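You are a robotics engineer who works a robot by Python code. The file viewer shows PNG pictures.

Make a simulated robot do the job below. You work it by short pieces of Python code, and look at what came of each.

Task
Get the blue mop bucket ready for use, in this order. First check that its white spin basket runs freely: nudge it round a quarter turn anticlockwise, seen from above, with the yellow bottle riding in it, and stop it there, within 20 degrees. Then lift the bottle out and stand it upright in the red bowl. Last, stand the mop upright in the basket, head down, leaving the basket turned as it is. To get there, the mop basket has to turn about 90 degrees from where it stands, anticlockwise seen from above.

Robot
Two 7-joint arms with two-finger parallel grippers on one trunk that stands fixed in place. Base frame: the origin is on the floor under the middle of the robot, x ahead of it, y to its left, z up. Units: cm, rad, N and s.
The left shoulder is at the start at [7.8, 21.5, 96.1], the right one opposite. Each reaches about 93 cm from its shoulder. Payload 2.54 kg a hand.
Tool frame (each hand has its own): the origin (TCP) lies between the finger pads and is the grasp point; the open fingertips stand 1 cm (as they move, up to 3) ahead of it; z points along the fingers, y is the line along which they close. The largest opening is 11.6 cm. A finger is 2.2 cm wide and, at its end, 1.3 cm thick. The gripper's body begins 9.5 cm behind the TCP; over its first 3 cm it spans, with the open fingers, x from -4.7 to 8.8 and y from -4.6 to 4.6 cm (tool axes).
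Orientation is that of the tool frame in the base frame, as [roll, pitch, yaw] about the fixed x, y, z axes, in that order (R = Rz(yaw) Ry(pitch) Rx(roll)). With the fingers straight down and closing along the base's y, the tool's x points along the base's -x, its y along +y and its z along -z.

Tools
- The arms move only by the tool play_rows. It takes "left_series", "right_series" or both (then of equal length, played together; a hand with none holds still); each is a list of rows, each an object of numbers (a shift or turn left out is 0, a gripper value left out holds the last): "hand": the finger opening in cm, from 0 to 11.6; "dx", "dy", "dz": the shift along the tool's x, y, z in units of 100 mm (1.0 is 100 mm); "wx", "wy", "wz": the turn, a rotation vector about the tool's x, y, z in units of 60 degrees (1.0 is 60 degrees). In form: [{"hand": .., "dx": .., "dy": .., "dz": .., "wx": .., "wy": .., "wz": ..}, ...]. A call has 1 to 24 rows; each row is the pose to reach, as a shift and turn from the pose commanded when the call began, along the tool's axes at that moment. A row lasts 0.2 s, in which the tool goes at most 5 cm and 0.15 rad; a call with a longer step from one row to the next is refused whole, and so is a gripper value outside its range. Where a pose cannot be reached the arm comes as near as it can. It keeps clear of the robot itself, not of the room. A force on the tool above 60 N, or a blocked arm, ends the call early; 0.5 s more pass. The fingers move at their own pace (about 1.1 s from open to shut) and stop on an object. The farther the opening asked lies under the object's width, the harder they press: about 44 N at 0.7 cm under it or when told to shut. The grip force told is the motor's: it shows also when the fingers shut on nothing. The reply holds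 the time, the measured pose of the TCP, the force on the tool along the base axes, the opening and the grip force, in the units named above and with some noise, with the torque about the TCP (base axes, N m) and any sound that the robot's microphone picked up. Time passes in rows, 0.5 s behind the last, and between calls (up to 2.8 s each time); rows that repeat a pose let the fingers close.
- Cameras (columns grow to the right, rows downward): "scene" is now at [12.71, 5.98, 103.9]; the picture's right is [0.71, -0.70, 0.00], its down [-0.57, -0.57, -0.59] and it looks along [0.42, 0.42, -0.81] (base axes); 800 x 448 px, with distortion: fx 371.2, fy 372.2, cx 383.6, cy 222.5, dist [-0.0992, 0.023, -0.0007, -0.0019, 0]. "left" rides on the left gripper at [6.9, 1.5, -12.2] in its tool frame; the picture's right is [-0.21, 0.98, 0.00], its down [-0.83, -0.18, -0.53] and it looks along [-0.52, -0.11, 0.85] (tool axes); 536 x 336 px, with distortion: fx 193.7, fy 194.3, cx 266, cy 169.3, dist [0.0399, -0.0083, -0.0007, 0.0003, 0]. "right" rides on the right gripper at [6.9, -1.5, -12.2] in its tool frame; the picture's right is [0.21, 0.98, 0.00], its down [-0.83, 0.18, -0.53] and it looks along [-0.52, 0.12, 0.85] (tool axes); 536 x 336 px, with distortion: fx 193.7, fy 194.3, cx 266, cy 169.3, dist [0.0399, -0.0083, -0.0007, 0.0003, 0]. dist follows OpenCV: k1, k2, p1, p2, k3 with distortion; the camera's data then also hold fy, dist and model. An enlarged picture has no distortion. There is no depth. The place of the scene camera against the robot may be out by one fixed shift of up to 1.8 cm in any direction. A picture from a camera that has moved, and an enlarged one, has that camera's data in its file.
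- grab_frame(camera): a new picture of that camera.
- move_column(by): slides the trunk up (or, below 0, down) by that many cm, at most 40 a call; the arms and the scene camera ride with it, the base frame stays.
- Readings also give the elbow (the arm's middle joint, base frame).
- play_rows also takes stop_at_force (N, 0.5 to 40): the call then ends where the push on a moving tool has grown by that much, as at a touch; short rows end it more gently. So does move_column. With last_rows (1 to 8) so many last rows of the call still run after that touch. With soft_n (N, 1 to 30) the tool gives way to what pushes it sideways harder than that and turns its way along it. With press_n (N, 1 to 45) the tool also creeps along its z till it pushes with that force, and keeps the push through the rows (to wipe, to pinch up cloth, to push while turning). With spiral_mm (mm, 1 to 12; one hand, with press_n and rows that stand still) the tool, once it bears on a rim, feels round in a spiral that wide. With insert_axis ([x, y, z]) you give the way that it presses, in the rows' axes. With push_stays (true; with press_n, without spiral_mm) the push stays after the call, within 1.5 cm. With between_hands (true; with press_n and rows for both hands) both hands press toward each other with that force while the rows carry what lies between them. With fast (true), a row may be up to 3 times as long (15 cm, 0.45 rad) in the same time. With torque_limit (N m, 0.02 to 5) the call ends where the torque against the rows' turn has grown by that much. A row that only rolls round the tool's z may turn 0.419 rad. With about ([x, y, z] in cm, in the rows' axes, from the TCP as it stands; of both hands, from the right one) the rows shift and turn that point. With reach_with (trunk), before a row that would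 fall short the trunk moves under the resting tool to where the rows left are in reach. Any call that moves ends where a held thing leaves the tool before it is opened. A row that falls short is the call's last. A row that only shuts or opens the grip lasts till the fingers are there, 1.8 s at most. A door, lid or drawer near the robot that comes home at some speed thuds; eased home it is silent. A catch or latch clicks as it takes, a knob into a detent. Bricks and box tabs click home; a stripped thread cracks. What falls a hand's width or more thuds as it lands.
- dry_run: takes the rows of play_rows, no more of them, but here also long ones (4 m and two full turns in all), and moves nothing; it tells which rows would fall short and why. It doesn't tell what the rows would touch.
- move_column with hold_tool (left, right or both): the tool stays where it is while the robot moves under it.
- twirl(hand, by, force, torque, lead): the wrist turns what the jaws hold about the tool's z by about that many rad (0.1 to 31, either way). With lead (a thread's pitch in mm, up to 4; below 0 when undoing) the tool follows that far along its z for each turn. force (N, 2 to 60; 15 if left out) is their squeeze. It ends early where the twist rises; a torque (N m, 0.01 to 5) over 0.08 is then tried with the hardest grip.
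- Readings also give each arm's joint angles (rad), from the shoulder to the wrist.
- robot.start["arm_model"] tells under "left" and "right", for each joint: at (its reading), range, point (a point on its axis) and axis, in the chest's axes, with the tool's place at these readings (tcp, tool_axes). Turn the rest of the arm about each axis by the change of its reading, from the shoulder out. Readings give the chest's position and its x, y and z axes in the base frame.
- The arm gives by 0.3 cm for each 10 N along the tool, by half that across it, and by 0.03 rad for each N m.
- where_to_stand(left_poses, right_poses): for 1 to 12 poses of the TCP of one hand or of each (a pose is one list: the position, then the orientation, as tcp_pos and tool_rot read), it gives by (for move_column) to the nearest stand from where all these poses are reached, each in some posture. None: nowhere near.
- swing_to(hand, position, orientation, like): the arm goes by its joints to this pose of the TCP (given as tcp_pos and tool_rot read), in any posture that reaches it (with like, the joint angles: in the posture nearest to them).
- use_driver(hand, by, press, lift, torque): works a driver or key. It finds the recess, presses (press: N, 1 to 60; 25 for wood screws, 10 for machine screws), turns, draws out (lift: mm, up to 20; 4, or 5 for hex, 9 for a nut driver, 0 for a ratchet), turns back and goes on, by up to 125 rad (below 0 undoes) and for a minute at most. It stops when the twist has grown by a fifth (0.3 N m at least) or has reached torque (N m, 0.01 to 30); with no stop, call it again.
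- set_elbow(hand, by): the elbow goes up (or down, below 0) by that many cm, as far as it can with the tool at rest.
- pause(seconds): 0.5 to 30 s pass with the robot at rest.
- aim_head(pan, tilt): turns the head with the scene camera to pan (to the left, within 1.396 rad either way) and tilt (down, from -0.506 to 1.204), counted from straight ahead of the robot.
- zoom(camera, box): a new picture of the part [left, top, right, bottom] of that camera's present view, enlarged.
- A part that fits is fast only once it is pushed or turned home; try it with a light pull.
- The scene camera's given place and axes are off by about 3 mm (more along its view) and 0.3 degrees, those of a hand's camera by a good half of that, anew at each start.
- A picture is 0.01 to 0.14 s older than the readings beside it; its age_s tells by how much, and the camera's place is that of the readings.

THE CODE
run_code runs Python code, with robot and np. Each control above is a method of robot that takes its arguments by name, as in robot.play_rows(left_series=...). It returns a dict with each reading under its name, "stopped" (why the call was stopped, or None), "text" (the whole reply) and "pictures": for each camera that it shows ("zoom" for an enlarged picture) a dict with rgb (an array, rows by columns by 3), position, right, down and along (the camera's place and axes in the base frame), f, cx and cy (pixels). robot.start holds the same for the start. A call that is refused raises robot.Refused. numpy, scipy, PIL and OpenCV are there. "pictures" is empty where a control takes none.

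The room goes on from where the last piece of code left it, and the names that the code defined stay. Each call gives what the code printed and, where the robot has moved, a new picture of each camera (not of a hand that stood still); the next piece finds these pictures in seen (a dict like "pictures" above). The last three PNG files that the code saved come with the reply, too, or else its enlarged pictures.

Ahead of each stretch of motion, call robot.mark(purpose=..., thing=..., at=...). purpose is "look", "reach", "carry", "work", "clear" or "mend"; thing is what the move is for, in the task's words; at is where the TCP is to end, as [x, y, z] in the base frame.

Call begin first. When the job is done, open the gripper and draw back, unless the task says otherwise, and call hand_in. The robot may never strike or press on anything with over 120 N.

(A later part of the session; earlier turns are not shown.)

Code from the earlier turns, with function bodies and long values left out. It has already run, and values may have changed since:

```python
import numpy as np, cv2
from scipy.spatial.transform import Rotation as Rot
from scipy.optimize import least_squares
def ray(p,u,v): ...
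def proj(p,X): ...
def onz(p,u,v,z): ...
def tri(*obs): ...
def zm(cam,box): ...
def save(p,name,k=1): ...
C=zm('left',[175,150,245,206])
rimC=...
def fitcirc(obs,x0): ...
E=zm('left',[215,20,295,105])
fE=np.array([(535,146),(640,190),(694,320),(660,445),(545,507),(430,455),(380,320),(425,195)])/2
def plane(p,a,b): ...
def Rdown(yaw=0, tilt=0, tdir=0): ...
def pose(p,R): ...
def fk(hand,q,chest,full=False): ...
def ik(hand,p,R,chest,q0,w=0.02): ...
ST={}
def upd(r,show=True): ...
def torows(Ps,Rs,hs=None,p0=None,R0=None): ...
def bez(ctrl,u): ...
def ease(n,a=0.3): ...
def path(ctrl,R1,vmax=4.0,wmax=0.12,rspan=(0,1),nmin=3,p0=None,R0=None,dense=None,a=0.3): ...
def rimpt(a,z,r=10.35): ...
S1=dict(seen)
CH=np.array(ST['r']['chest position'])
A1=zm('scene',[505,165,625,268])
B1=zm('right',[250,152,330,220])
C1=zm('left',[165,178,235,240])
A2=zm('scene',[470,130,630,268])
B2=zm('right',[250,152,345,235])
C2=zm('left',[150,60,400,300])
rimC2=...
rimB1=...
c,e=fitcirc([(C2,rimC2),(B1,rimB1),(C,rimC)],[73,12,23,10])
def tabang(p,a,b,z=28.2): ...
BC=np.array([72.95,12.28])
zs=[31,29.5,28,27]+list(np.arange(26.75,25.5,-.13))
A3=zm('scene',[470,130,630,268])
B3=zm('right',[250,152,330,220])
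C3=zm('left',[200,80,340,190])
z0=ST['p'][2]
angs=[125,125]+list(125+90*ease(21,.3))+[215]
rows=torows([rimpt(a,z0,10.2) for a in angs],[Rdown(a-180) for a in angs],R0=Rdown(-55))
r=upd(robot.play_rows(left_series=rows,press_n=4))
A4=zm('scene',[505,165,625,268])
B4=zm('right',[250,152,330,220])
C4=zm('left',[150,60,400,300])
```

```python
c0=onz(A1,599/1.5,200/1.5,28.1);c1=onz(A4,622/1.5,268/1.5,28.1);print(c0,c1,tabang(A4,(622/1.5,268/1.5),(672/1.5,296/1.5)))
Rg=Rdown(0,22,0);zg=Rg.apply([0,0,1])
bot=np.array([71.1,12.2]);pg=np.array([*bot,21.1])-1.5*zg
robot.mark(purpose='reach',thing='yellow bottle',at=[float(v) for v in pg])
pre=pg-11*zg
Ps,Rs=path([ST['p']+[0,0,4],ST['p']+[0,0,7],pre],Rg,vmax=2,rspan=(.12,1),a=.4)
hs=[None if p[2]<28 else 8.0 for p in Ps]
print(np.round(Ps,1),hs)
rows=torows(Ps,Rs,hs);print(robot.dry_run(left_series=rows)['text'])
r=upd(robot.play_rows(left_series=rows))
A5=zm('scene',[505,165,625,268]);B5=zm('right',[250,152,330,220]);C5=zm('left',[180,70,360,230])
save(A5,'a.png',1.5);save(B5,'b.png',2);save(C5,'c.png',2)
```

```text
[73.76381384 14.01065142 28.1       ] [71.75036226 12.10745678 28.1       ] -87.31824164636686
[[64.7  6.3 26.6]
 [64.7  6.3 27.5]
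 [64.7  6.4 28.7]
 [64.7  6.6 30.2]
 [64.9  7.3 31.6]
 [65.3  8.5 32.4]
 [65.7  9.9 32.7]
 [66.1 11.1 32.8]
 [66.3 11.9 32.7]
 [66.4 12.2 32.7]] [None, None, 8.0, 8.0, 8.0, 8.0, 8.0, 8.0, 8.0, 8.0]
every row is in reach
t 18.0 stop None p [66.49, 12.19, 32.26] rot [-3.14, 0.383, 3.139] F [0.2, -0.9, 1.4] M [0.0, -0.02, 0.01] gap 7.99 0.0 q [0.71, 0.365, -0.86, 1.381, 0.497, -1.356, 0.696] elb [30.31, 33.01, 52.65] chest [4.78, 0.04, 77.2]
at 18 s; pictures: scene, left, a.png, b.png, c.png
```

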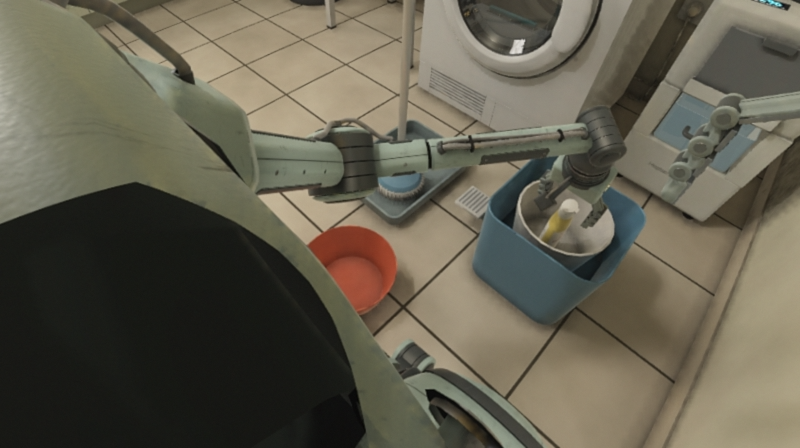

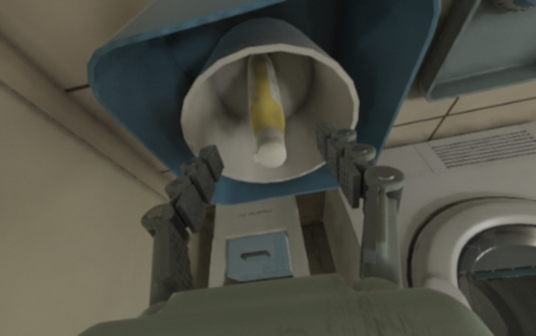

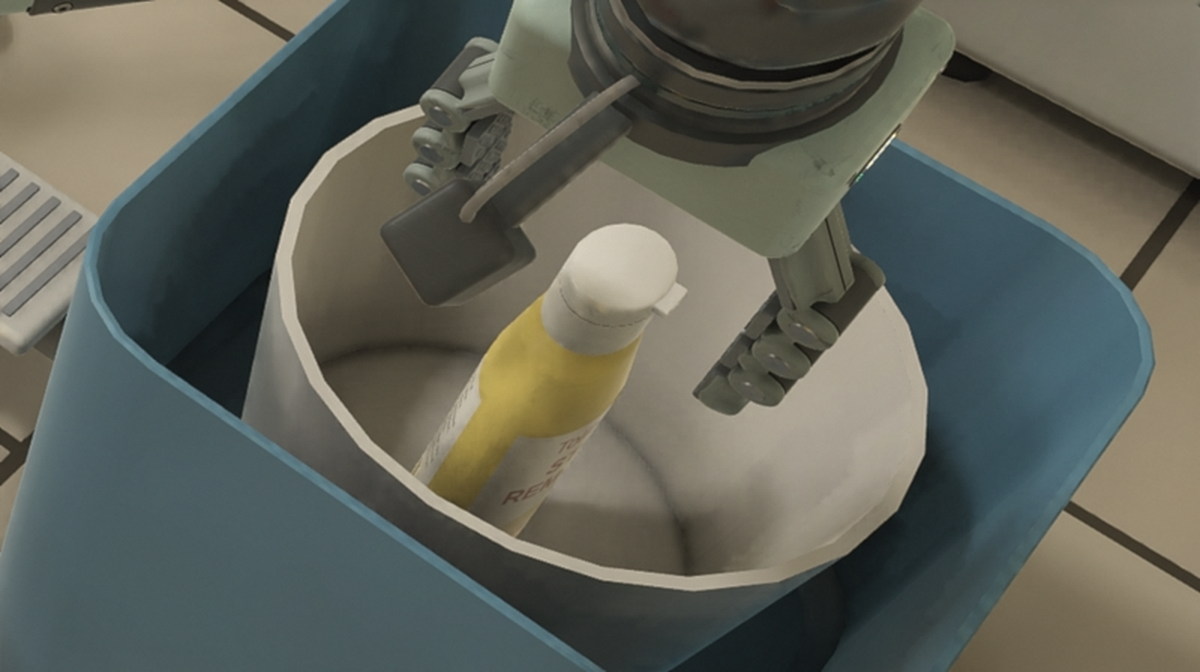

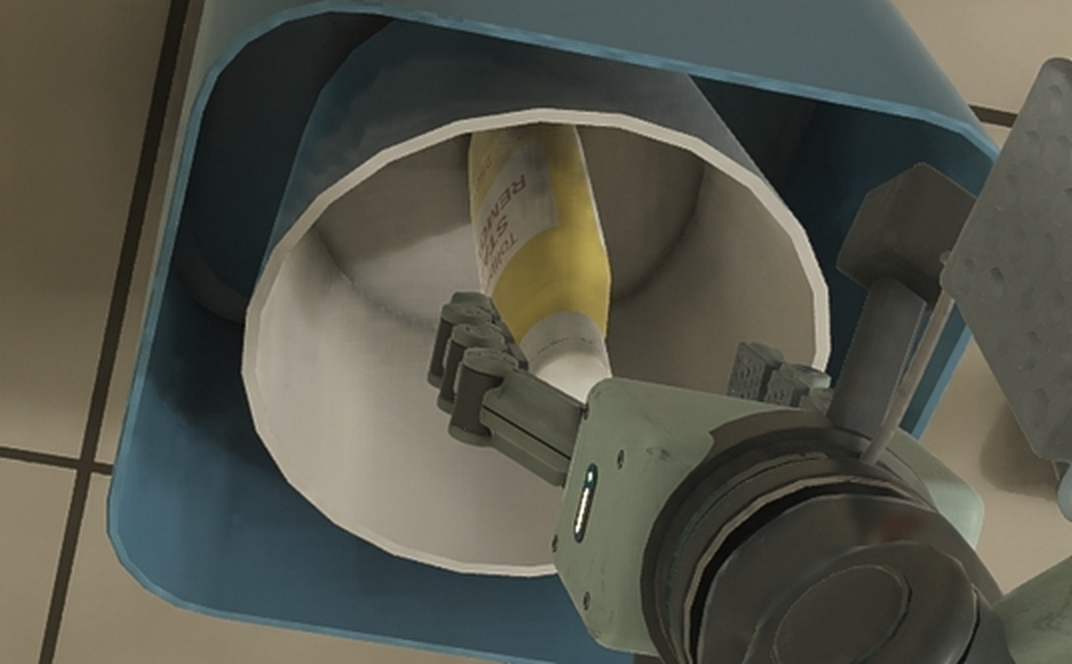

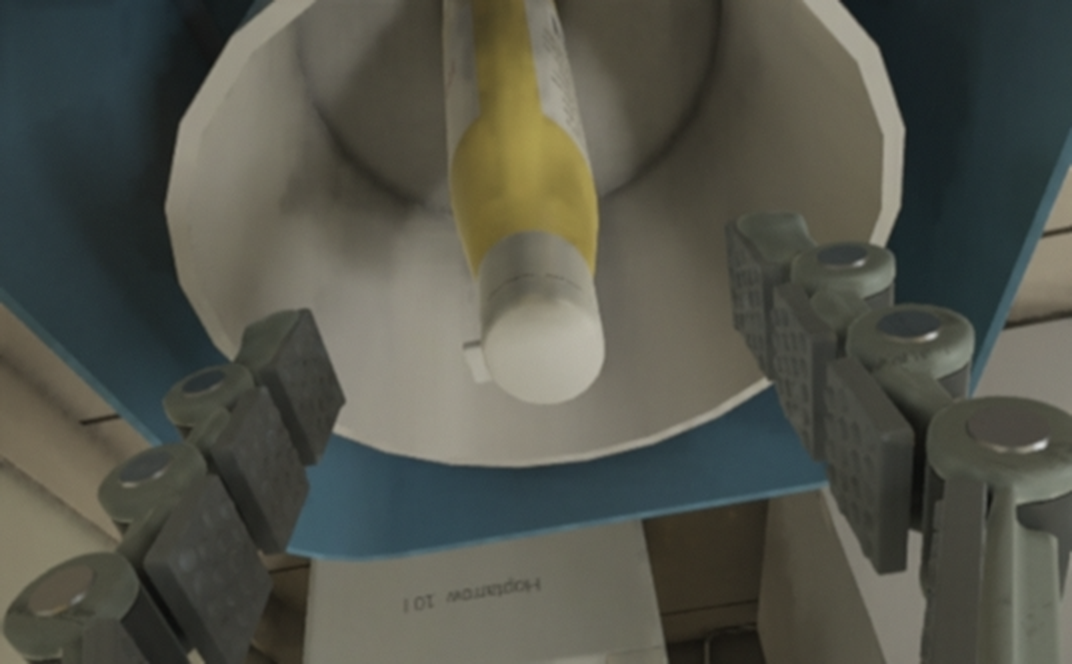

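```python
cap=onz(C5,543/2,352/2,28.1);print('cap',cap,'tab',tabang(C5,(543/2,352/2),(474/2,365/2)))
print(tri((C5,543/2,352/2),(C4,597/2,540/2)))
a,b=onz(C5,451/2,190/2,23.3),onz(C5,594/2,180/2,23.3);print(a,b,(a+b)/2)
print('cap w',onz(C5,483/2,360/2,28),onz(C5,604/2,344/2,28))
print('cap azimuth before/after',np.degrees(np.arctan2(14.15-BC[1],72.8-BC[0])),np.degrees(np.arctan2(cap[1]-BC[1],cap[0]-BC[0])))
for yaw in (0,20,36):
    Rb=Rdown(yaw,22,yaw);pb=np.array([35.7,42.2,21.1-11.4])-1.5*Rb.apply([0,0,1])
    seq=[(pg,Rg),(pg+[0,0,17],Rg),(np.array([52,28,40]),Rdown(yaw/2,22,yaw/2)),(pb+[0,0,16],Rb),(pb,Rb)]
    print(yaw,robot.dry_run(left_series=torows([t[0] for t in seq],[t[1] for t in seq]))['text'])
    q=np.array(ST['r']['left_joint angles'])
    for p,R in seq:
        q,e=ik('left',p,R,CH,q);print('  ',q.round(2),round(e,2),fk('left',q,CH,True)[2][[3,5]].round(0).tolist())
print('robot foot',onz(S1['left'],150,75,3),onz(S1['right'],345,55,3))
```

```text
cap [70.60870289 12.27281792 28.1       ] tab -90.46901837673789
(array([71.63, 12.17, 27.35]), [0.09, 0.09])
[68.98331603 10.52710953 23.3       ] [69.66922108 14.31478104 23.3       ] [69.32626855 12.42094528 23.3       ]
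cap w [70.58971118 10.76249076 28.        ] [70.87032331 13.77482658 28.        ]
cap azimuth before/after 94.58609889617104 -179.82424194896836
0 every row is in reach
   [ 0.75  0.2  -0.89  0.9   0.48 -1.04  0.58] 0.0 [[32.0, 27.0, 53.0], [62.0, 12.0, 44.0]]
   [ 0.86  0.33 -0.83  1.32  0.56 -1.45  0.64] 0.0 [[34.0, 31.0, 56.0], [62.0, 12.0, 61.0]]
   [ 0.42  0.99 -0.66  2.05  0.77 -1.39  0.77] 0.0 [[17.0, 50.0, 59.0], [43.0, 28.0, 62.0]]
   [ 0.01  1.54 -0.99  2.04  0.42 -0.53  1.19] 0.0 [[9.0, 56.0, 74.0], [26.0, 42.0, 49.0]]
   [ 0.02  1.12 -1.06  1.54  0.27 -0.4   1.11] 0.0 [[9.0, 52.0, 60.0], [26.0, 42.0, 33.0]]
20 every row is in reach
   [ 0.75  0.2  -0.89  0.9   0.48 -1.04  0.58] 0.0 [[32.0, 27.0, 53.0], [62.0, 12.0, 44.0]]
   [ 0.86  0.33 -0.83  1.32  0.56 -1.45  0.64] 0.0 [[34.0, 31.0, 56.0], [62.0, 12.0, 61.0]]
   [ 0.4   0.92 -0.62  2.06  0.67 -1.5   0.92] 0.0 [[18.0, 49.0, 57.0], [43.0, 26.0, 62.0]]
   [-0.08  1.47 -0.86  2.08  0.37 -0.77  1.52] 0.0 [[9.0, 56.0, 72.0], [27.0, 39.0, 49.0]]
   [-0.04  1.06 -0.95  1.58  0.19 -0.62  1.44] 0.0 [[8.0, 51.0, 59.0], [27.0, 39.0, 33.0]]
36 every row is in reach
   [ 0.75  0.2  -0.89  0.9   0.48 -1.04  0.58] 0.0 [[32.0, 27.0, 53.0], [62.0, 12.0, 44.0]]
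   [ 0.86  0.33 -0.83  1.32  0.56 -1.45  0.64] 0.0 [[34.0, 31.0, 56.0], [62.0, 12.0, 61.0]]
   [ 0.38  0.85 -0.59  2.05  0.6  -1.59  1.03] 0.0 [[18.0, 47.0, 56.0], [44.0, 25.0, 62.0]]
   [-0.18  1.36 -0.69  2.09  0.39 -0.98  1.69] 0.0 [[8.0, 56.0, 69.0], [28.0, 37.0, 49.0]]
   [-0.1   0.97 -0.81  1.59  0.19 -0.79  1.59] 0.0 [[7.0, 50.0, 56.0], [28.0, 37.0, 33.0]]
robot foot [30.29753437  9.79688582  3.        ] [31.23538104 20.98436886  3.        ]
at 18 s; pictures: scene
```

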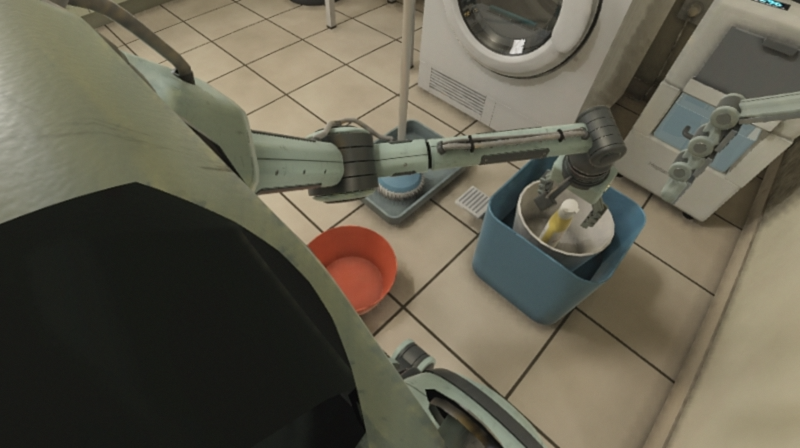

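```python
bot=np.array([70.95,12.3]);pg=np.array([*bot,21.1])-1.5*zg
robot.mark(purpose='reach',thing='yellow bottle',at=[float(v) for v in pg])
Ps,Rs=path([pg],Rg,vmax=2,a=.45)
rows=torows(list(Ps)+[pg],list(Rs)+[Rg],[8.0]*len(Ps)+[3.5])
r=upd(robot.play_rows(left_series=rows));print(pg)
A6=zm('scene',[505,165,625,268]);B6=zm('right',[250,152,330,220]);C6=zm('left',[170,70,380,290])
save(A6,'a.png',1.5);save(B6,'b.png',2);save(C6,'c.png',2)
```

```text
t 21.3 stop None p [70.27, 12.19, 22.43] rot [3.14, 0.381, -3.134] F [-0.3, 0.7, 0.7] M [0.06, 0.05, 0.01] gap 3.89 17.4 q [0.747, 0.209, -0.904, 0.911, 0.48, -1.044, 0.599] elb [32.21, 27.25, 52.68] chest [4.78, 0.04, 77.24]
[70.38809011 12.3        22.49077578]
at 21 s; pictures: scene, left, a.png, b.png, c.png
```

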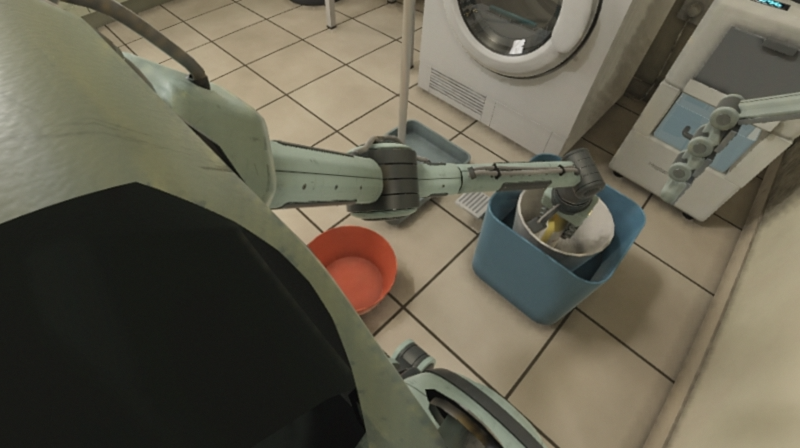

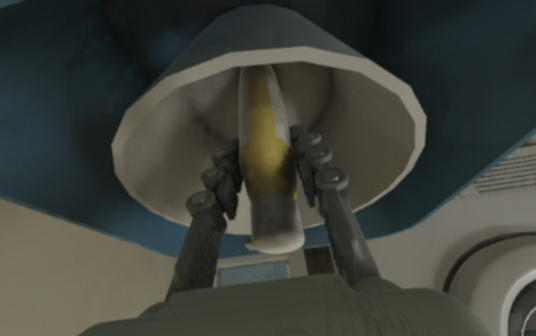

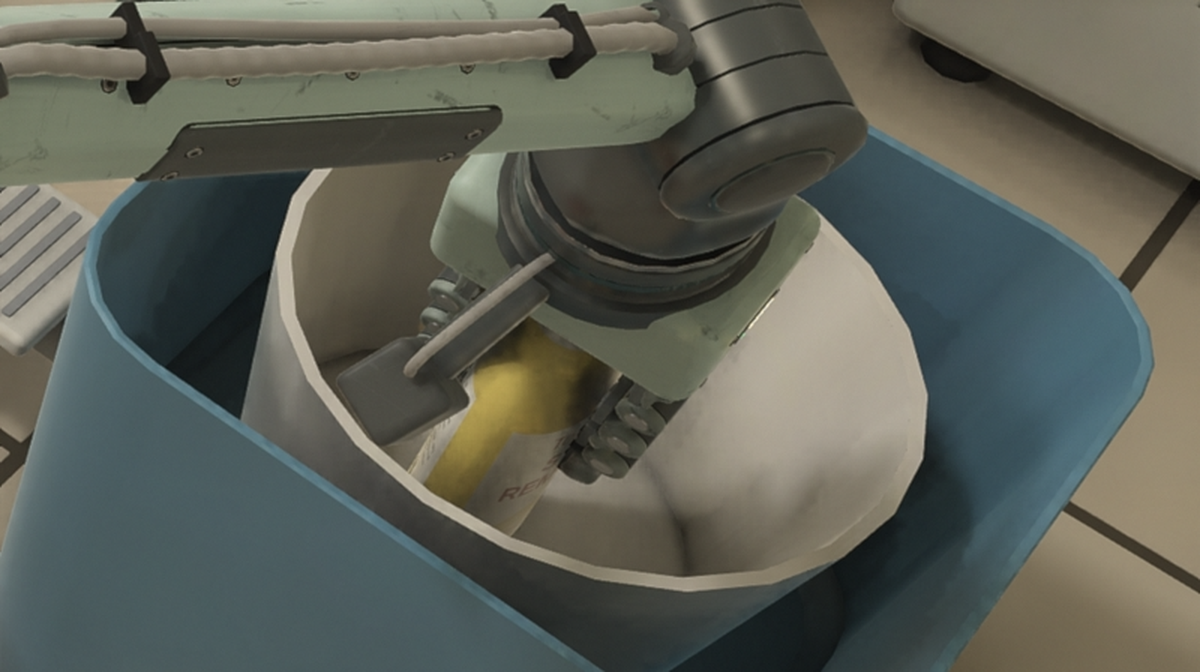

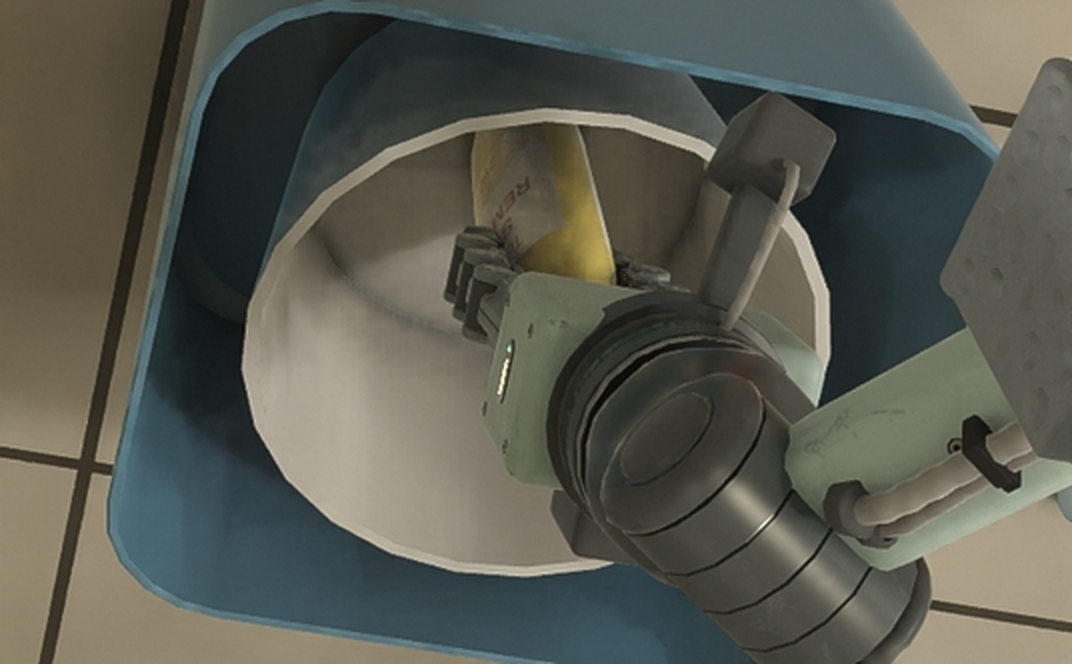

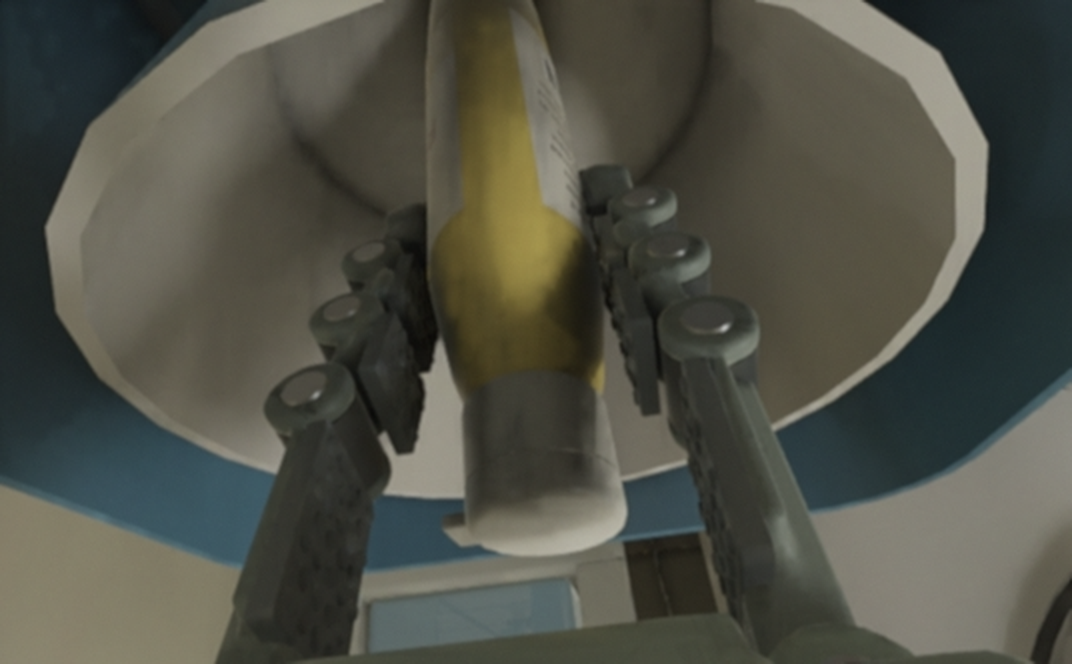

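```python
p0=ST['p'].copy();Rheld=ST['R']
Rb=Rot.from_euler('z',25,degrees=True)*Rheld
off=Rot.from_euler('z',25,degrees=True).apply(p0-np.array([*bot,11.8]))
pb=np.array([35.7,42.2,0.4])+off;print(pb)
Ps,Rs=path([p0+[0,0,16],p0+[0,0,24],p0+[-4,3,27],pb+[3,-3,36],pb+[0,0,24],pb+[0,0,14],pb+[0,0,1.8]],Rb,vmax=4.4,rspan=(.2,.8),a=.25)
for p in Ps: print(p.round(1),'bottom',round(p[2]-10.65,1),'r',round(np.hypot(*(p[:2]+[.6,0]-BC)),1))
rows=torows(Ps,Rs);print(len(rows));print(robot.dry_run(left_series=rows[:24])['text'])
```

```text
[35.13019871 41.81292573 11.03      ]
[70.3 12.2 23. ] bottom 12.4 r 2.1
[70.3 12.2 24.8] bottom 14.1 r 2.1
[70.3 12.2 27.5] bottom 16.9 r 2.1
[70.1 12.3 31.1] bottom 20.4 r 2.2
[69.7 12.6 35.2] bottom 24.5 r 2.6
[68.5 13.6 39.2] bottom 28.6 r 4.1
[66.1 15.6 42.2] bottom 31.6 r 7.1
[63.  18.2 43.8] bottom 33.2 r 11.1
[59.7 20.9 44.4] bottom 33.7 r 15.4
[56.3 23.7 44.3] bottom 33.6 r 19.7
[53.  26.5 43.6] bottom 33.0 r 24.0
[49.7 29.3 42.6] bottom 31.9 r 28.3
[46.6 31.9 41. ] bottom 30.4 r 32.4
[43.7 34.4 39. ] bottom 28.4 r 36.2
[41.  36.7 36.5] bottom 25.8 r 39.8
[38.7 38.7 33.4] bottom 22.7 r 42.8
[36.9 40.2 29.7] bottom 19.0 r 45.1
[35.8 41.2 25.6] bottom 14.9 r 46.6
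[35.3 41.6 21.5] bottom 10.8 r 47.3
[35.2 41.8 17.9] bottom 7.3 r 47.5
[35.1 41.8 15.2] bottom 4.5 r 47.5
[35.1 41.8 13.4] bottom 2.8 r 47.5
[35.1 41.8 12.8] bottom 2.2 r 47.5
23
every row is in reach
at 21 s; pictures: scene
```

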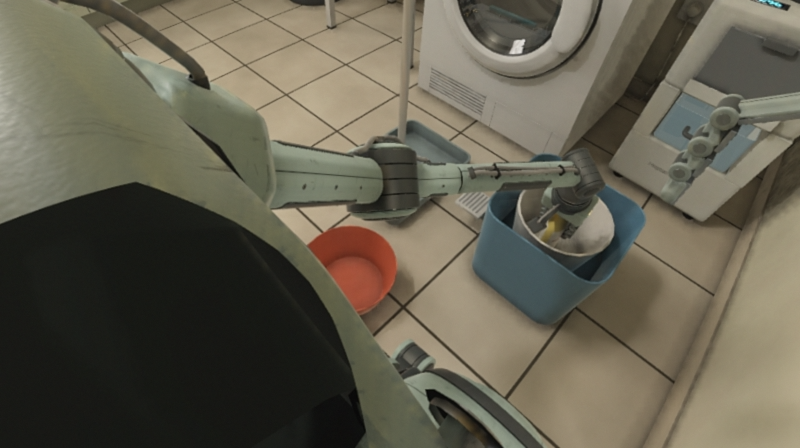

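```python
robot.mark(purpose='carry',thing='yellow bottle',at=[float(v) for v in pb])
r=upd(robot.play_rows(left_series=rows))
A7=zm('scene',[505,165,625,268]);B7=zm('right',[355,20,480,135]);C7=zm('left',[170,70,380,290])
save(A7,'a.png',1.5);save(B7,'b.png',2);save(C7,'c.png',2)
```

```text
t 26.5 stop None p [35.38, 42.21, 12.85] rot [-3.141, 0.38, -2.702] F [0.4, 0.5, -2.9] M [0.02, 0.03, -0.01] gap 3.89 17.6 q [-0.267, 0.965, -0.581, 1.651, 0.253, -0.738, 1.251] elb [3.7, 49.63, 56.57] chest [4.79, 0.05, 77.22]
at 26 s; pictures: scene, left, a.png, b.png, c.png
```

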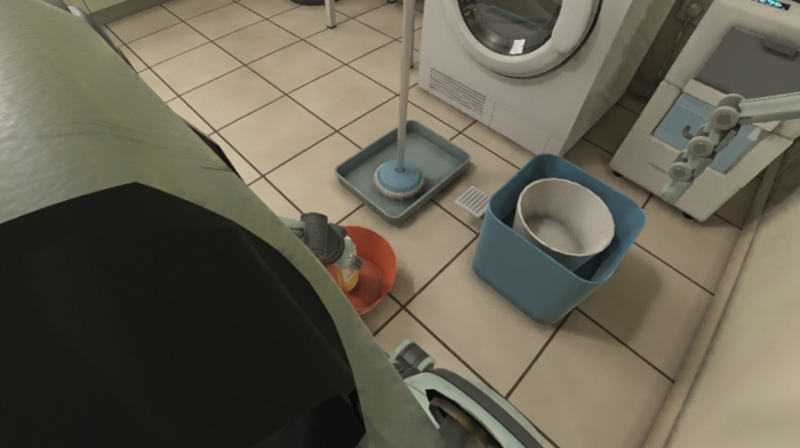

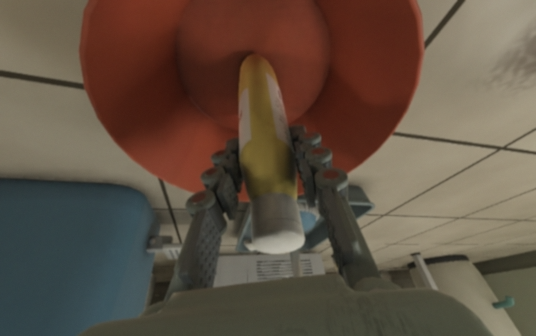

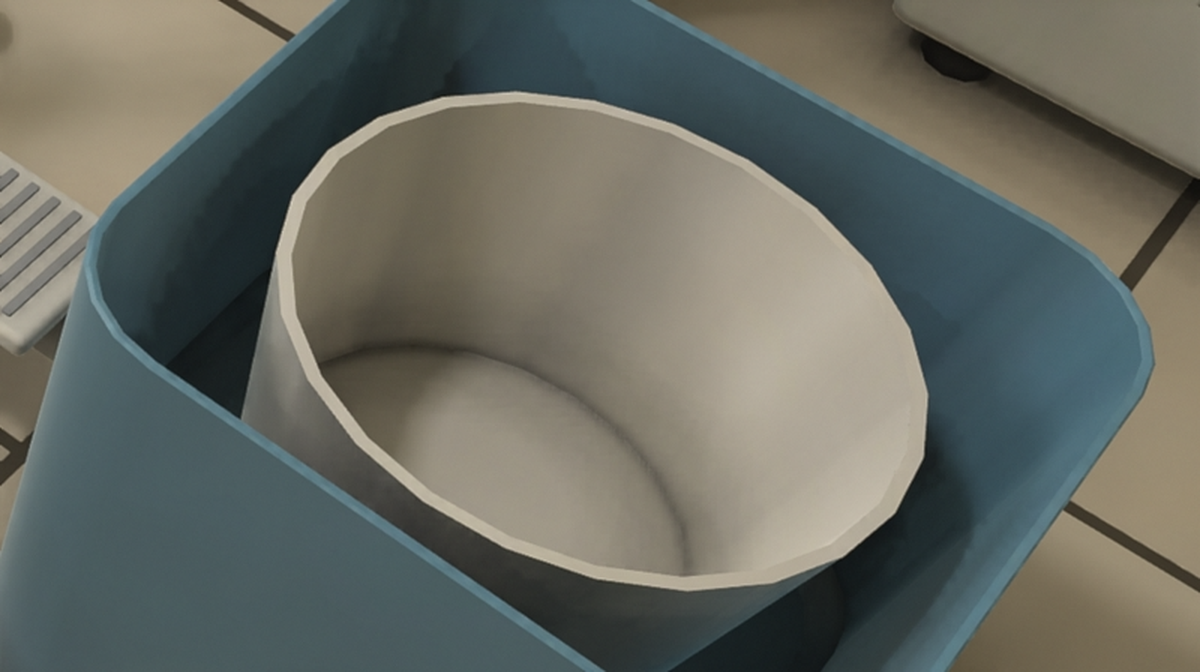

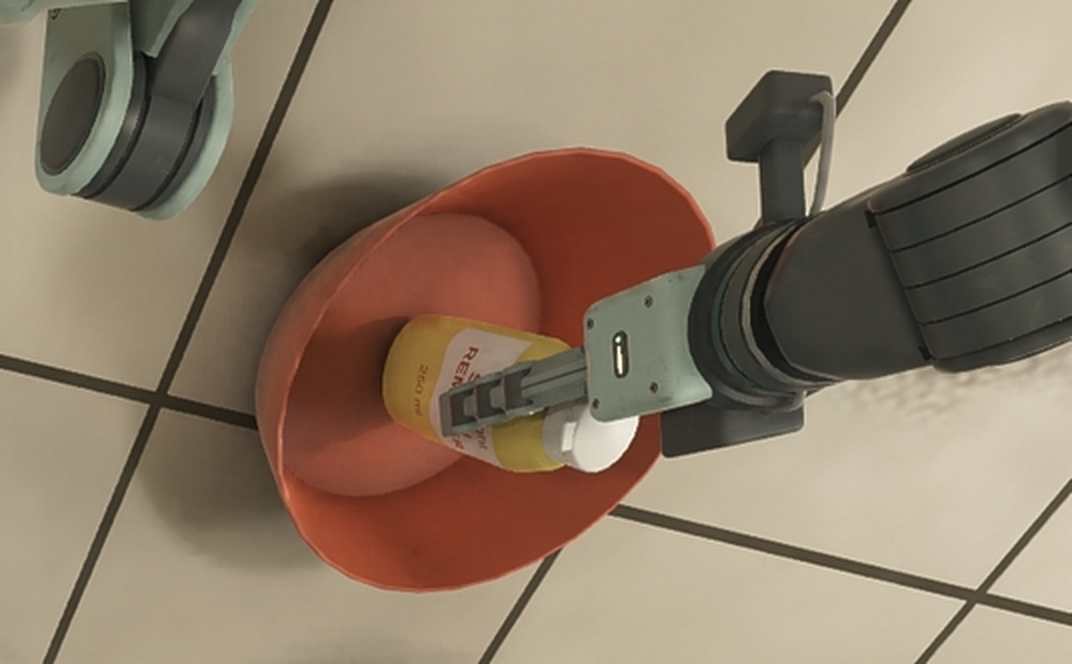

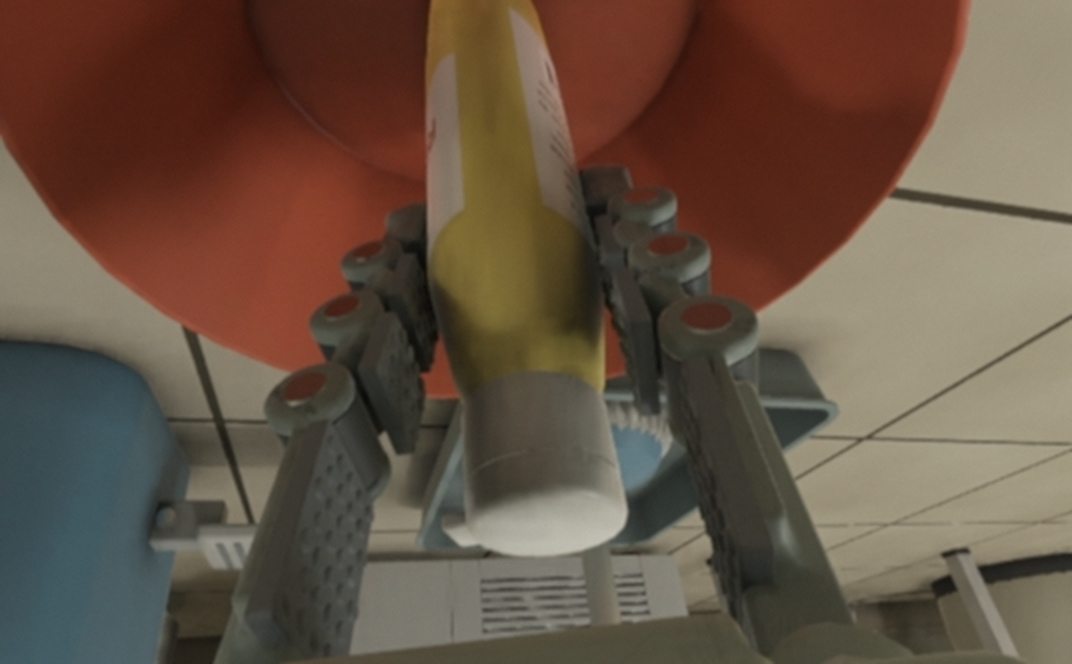

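```python
p=ST['p'].copy()
zs=[12.4,12.0,11.7]+list(np.arange(11.55,10.0,-.13))
r=upd(robot.play_rows(left_series=torows([[p[0],p[1],z] for z in zs],[ST['R']]*len(zs)),stop_at_force=3))
B8=zm('right',[355,20,480,135]);save(B8,'b.png',2)
```

```text
t 28.2 stop stopped in row 6 (left hand): the force on the tool changed by as much as was asked; the commanded pose now lies on the row's line, as far along as the tool got p [35.32, 42.1, 11.65] rot [-3.141, 0.38, -2.702] F [0.1, -0.1, -1.7] M [0.03, 0.0, -0.01] gap 3.89 17.3 q [-0.25, 0.934, -0.592, 1.604, 0.244, -0.719, 1.237] elb [3.92, 49.02, 55.85] chest [4.79, 0.05, 77.22]
at 28 s; pictures: scene, left, b.png
```

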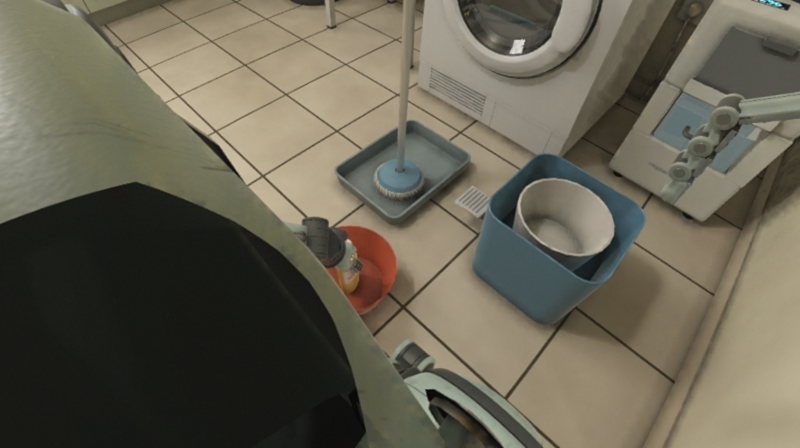

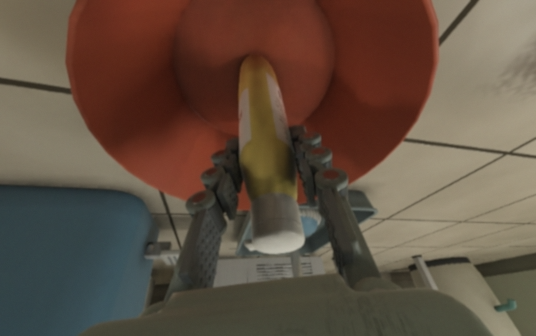

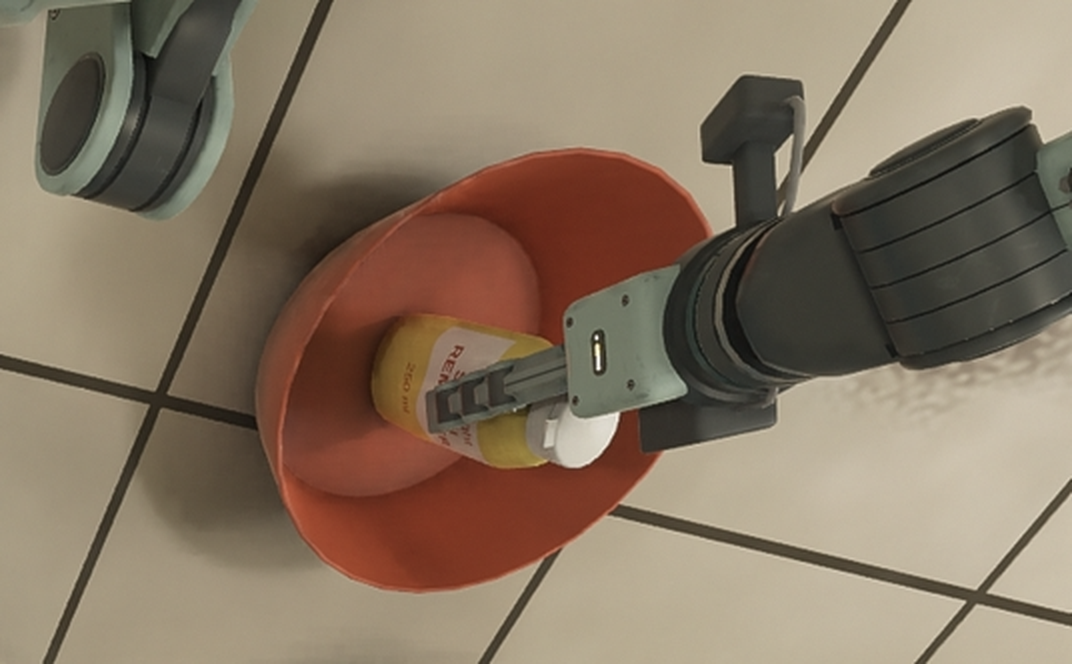

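```python
g=robot.grab_frame(camera='left');print(g['text'])
C8=zm('left',[150,0,360,150]);save(C8,'c.png',2)
Pl=g['pictures']['left']
print('bowl floor',fitcirc([(Pl,np.array([(174,60),(180,25),(185,95),(215,127),(305,112),(329,78),(334,45),(322,10)])),(B8,np.array([(445,212),(505,232),(538,290),(360,495),(420,483),(300,478)])/2),(E,fE)],[35,40,1,8]))
MP=np.array([69.2,57.15])
hd=25;Rm=Rdown(hd,90,hd);zmop=Rm.apply([0,0,1]);pm=np.array([*MP,54.])-1.0*zmop
Rk=Rdown(-12,90,-12);pk=np.array([*BC,54+11.])-1.0*Rk.apply([0,0,1])
p=ST['p'];zt=ST['R'].apply([0,0,1])
Ps,Rs=path([p-12*zt,p-16*zt+[0,0,8],pm-26*zmop+[0,0,-2],pm-10*zmop],Rm,vmax=4.2,rspan=(.17,.97),wmax=.13)
seq=list(zip(Ps,Rs))+[(pm,Rm),(pm+[0,0,15],Rm),(pm+[0,-8,29],Rm),(pk+[0,0,18],Rk),(pk,Rk),(pk-14*Rk.apply([0,0,1]),Rk)]
print(len(Ps))
sq=seq[1::2][:len(Ps)//2]+seq[len(Ps)-1:]
print(robot.dry_run(left_series=torows([t[0] for t in sq],[t[1] for t in sq]))['text'])
q=np.array(ST['r']['left_joint angles'])
for pp,R in seq:
    q,e=ik('left',pp,R,CH,q);print('  ',pp.round(1),q.round(2),round(e,2),fk('left',q,CH,True)[2][[3,5]].round(0).tolist())
```

```text
taken
bowl floor (array([35.71, 42.06, -0.22,  8.24]), np.float64(0.296))
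18
every row is in reach
   [35.1 42.  12.2] [-0.26  0.95 -0.58  1.63  0.24 -0.73  1.25] 0.0 [[4.0, 49.0, 56.0], [27.0, 38.0, 34.0]]
   [34.6 41.8 13.8] [-0.3   0.98 -0.56  1.7   0.24 -0.75  1.28] 0.0 [[3.0, 50.0, 57.0], [27.0, 38.0, 36.0]]
   [33.9 41.4 16.4] [-0.35  1.05 -0.53  1.8   0.24 -0.79  1.32] 0.0 [[3.0, 51.0, 59.0], [26.0, 38.0, 38.0]]
   [33.2 41.1 19.8] [-0.42  1.14 -0.49  1.92  0.26 -0.84  1.38] 0.0 [[3.0, 53.0, 62.0], [25.0, 37.0, 42.0]]
   [33.  41.  23.7] [-0.54  1.22 -0.41  2.05  0.15 -0.87  1.52] 0.0 [[3.0, 54.0, 65.0], [24.0, 37.0, 45.0]]
   [33.4 41.1 27.7] [-0.68  1.3  -0.31  2.17 -0.   -0.91  1.68] 0.0 [[3.0, 55.0, 68.0], [22.0, 36.0, 48.0]]
   [34.4 41.5 31.6] [-0.83  1.4  -0.2   2.25 -0.13 -0.97  1.85] 0.0 [[4.0, 56.0, 71.0], [21.0, 35.0, 50.0]]
   [35.9 42.2 35.3] [-0.83  1.6  -0.26  2.31 -0.25 -1.06  2.12] 0.0 [[10.0, 57.0, 76.0], [21.0, 35.0, 52.0]]
   [37.9 43.  38.8] [-0.76  1.72 -0.34  2.35 -0.32 -1.14  2.26] 0.0 [[12.0, 56.0, 79.0], [22.0, 35.0, 54.0]]
   [40.2 44.  42. ] [-0.7   1.78 -0.38  2.36 -0.36 -1.19  2.32] 0.0 [[13.0, 56.0, 81.0], [23.0, 36.0, 55.0]]
   [42.8 45.1 44.9] [-0.66  1.81 -0.37  2.34 -0.39 -1.23  2.35] 0.0 [[14.0, 56.0, 82.0], [24.0, 36.0, 56.0]]
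   [45.6 46.4 47.5] [-0.64  1.81 -0.34  2.3  -0.43 -1.25  2.35] 0.0 [[14.0, 56.0, 82.0], [26.0, 37.0, 56.0]]
   [48.7 47.7 49.8] [-0.65  1.76 -0.25  2.24 -0.47 -1.24  2.32] 0.0 [[13.0, 56.0, 81.0], [28.0, 38.0, 56.0]]
   [51.9 49.1 51.6] [-0.54  1.55 -0.2   2.15 -0.56 -1.13  2.13] 0.0 [[9.0, 57.0, 75.0], [31.0, 39.0, 56.0]]
   [54.8 50.5 52.9] [-0.36  1.38 -0.25  2.06 -0.64 -1.03  2.02] 0.0 [[7.0, 56.0, 70.0], [34.0, 41.0, 55.0]]
   [57.2 51.5 53.6] [-0.24  1.28 -0.29  1.97 -0.73 -0.97  1.99] 0.0 [[7.0, 55.0, 67.0], [36.0, 42.0, 54.0]]
   [58.7 52.3 53.9] [-0.17  1.24 -0.3   1.91 -0.74 -0.92  1.97] 0.0 [[8.0, 54.0, 65.0], [37.0, 42.0, 54.0]]
   [59.2 52.5 54. ] [-0.15  1.23 -0.31  1.9  -0.73 -0.9   1.96] 0.0 [[8.0, 54.0, 65.0], [38.0, 43.0, 54.0]]
   [68.3 56.7 54. ] [ 0.24  1.05 -0.43  1.55 -0.71 -0.64  1.82] 0.0 [[14.0, 51.0, 60.0], [47.0, 47.0, 54.0]]
   [68.3 56.7 69. ] [ 0.43  1.28 -0.45  1.75 -0.21 -0.73  1.51] 0.0 [[14.0, 55.0, 68.0], [47.0, 47.0, 69.0]]
   [68.3 48.7 83. ] [ 0.84  1.18 -0.51  1.91  0.13 -1.05  1.07] 0.0 [[20.0, 53.0, 69.0], [47.0, 39.0, 83.0]]
   [72.  12.5 83. ] [ 1.09  0.67 -0.78  1.96  0.21 -0.99  0.88] 0.0 [[34.0, 42.0, 65.0], [49.0, 17.0, 83.0]]
   [72.  12.5 65. ] [ 0.66  0.64 -0.77  1.91 -0.24 -0.73  1.07] 0.0 [[27.0, 41.0, 55.0], [49.0, 17.0, 65.0]]
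   [58.3 15.4 65. ] [ 0.36  0.88 -0.67  2.36 -0.34 -0.87  1.17] 0.0 [[17.0, 48.0, 56.0], [35.0, 20.0, 65.0]]
at 28 s; pictures: scene, c.png
```

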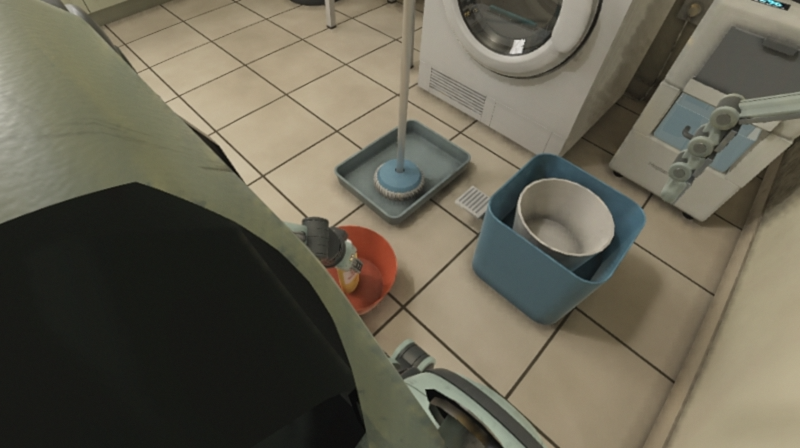

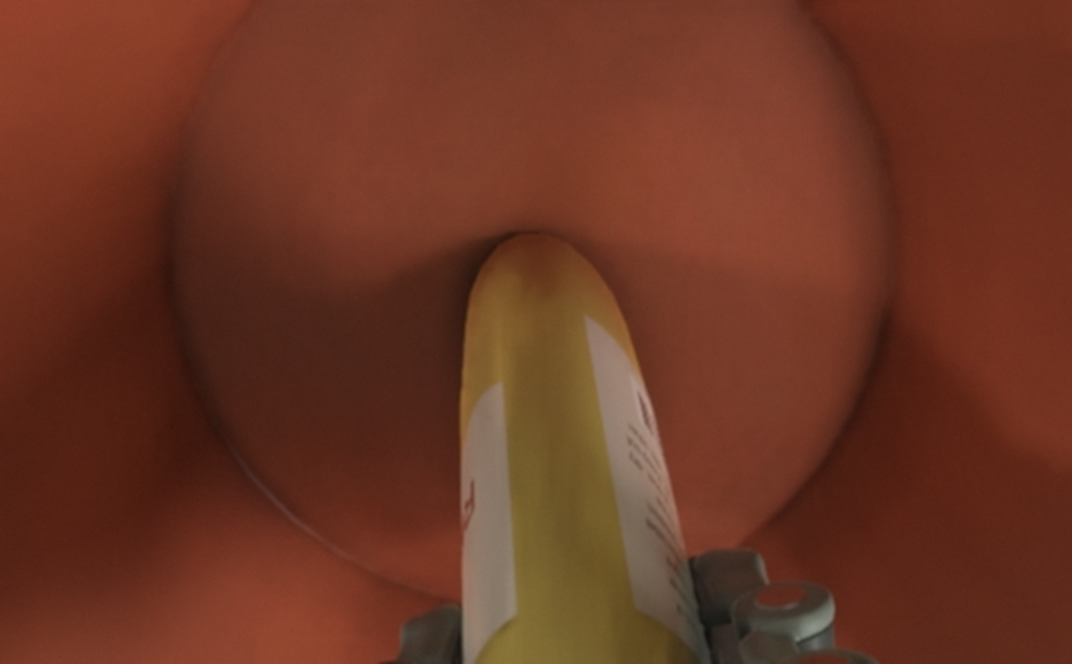

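```python
p=ST['p'].copy()
Ps,Rs=path([p-12*zt,p-13*zt+[0,0,9],pm-20*zmop+[0,0,-4],pm-9*zmop],Rm,vmax=4.2,rspan=(.17,.97),wmax=.13)
rows=torows([p]+list(Ps),[ST['R']]+list(Rs),[7.0]*(len(Ps)+1))
d=robot.dry_run(left_series=rows);print(len(rows),d['text'])
if 'every row' in d['text']:
    robot.mark(purpose='clear',thing='yellow bottle',at=[float(v) for v in p])
    robot.play_rows(left_series=rows[:1])
    robot.mark(purpose='reach',thing='mop',at=[float(v) for v in pm])
    r=upd(robot.play_rows(left_series=rows[1:]))
    A9=zm('scene',[280,0,500,320]);B9=zm('right',[355,20,480,135]);C9=zm('left',[150,0,390,300])
    save(A9,'a.png',1.5);save(B9,'b.png',2);save(C9,'c.png',2)
```

```text
18 every row is in reach
t 32.9 stop None p [60.12, 53.01, 53.98] rot [1.401, 1.568, 1.842] F [-0.2, 0.2, -0.3] M [0.02, 0.0, 0.0] gap 7.04 0.0 q [-0.136, 1.169, -0.257, 1.864, -0.728, -0.848, 1.89] elb [8.02, 53.95, 62.83] chest [4.78, 0.04, 77.24]
at 33 s; pictures: scene, left, a.png, b.png, c.png
```

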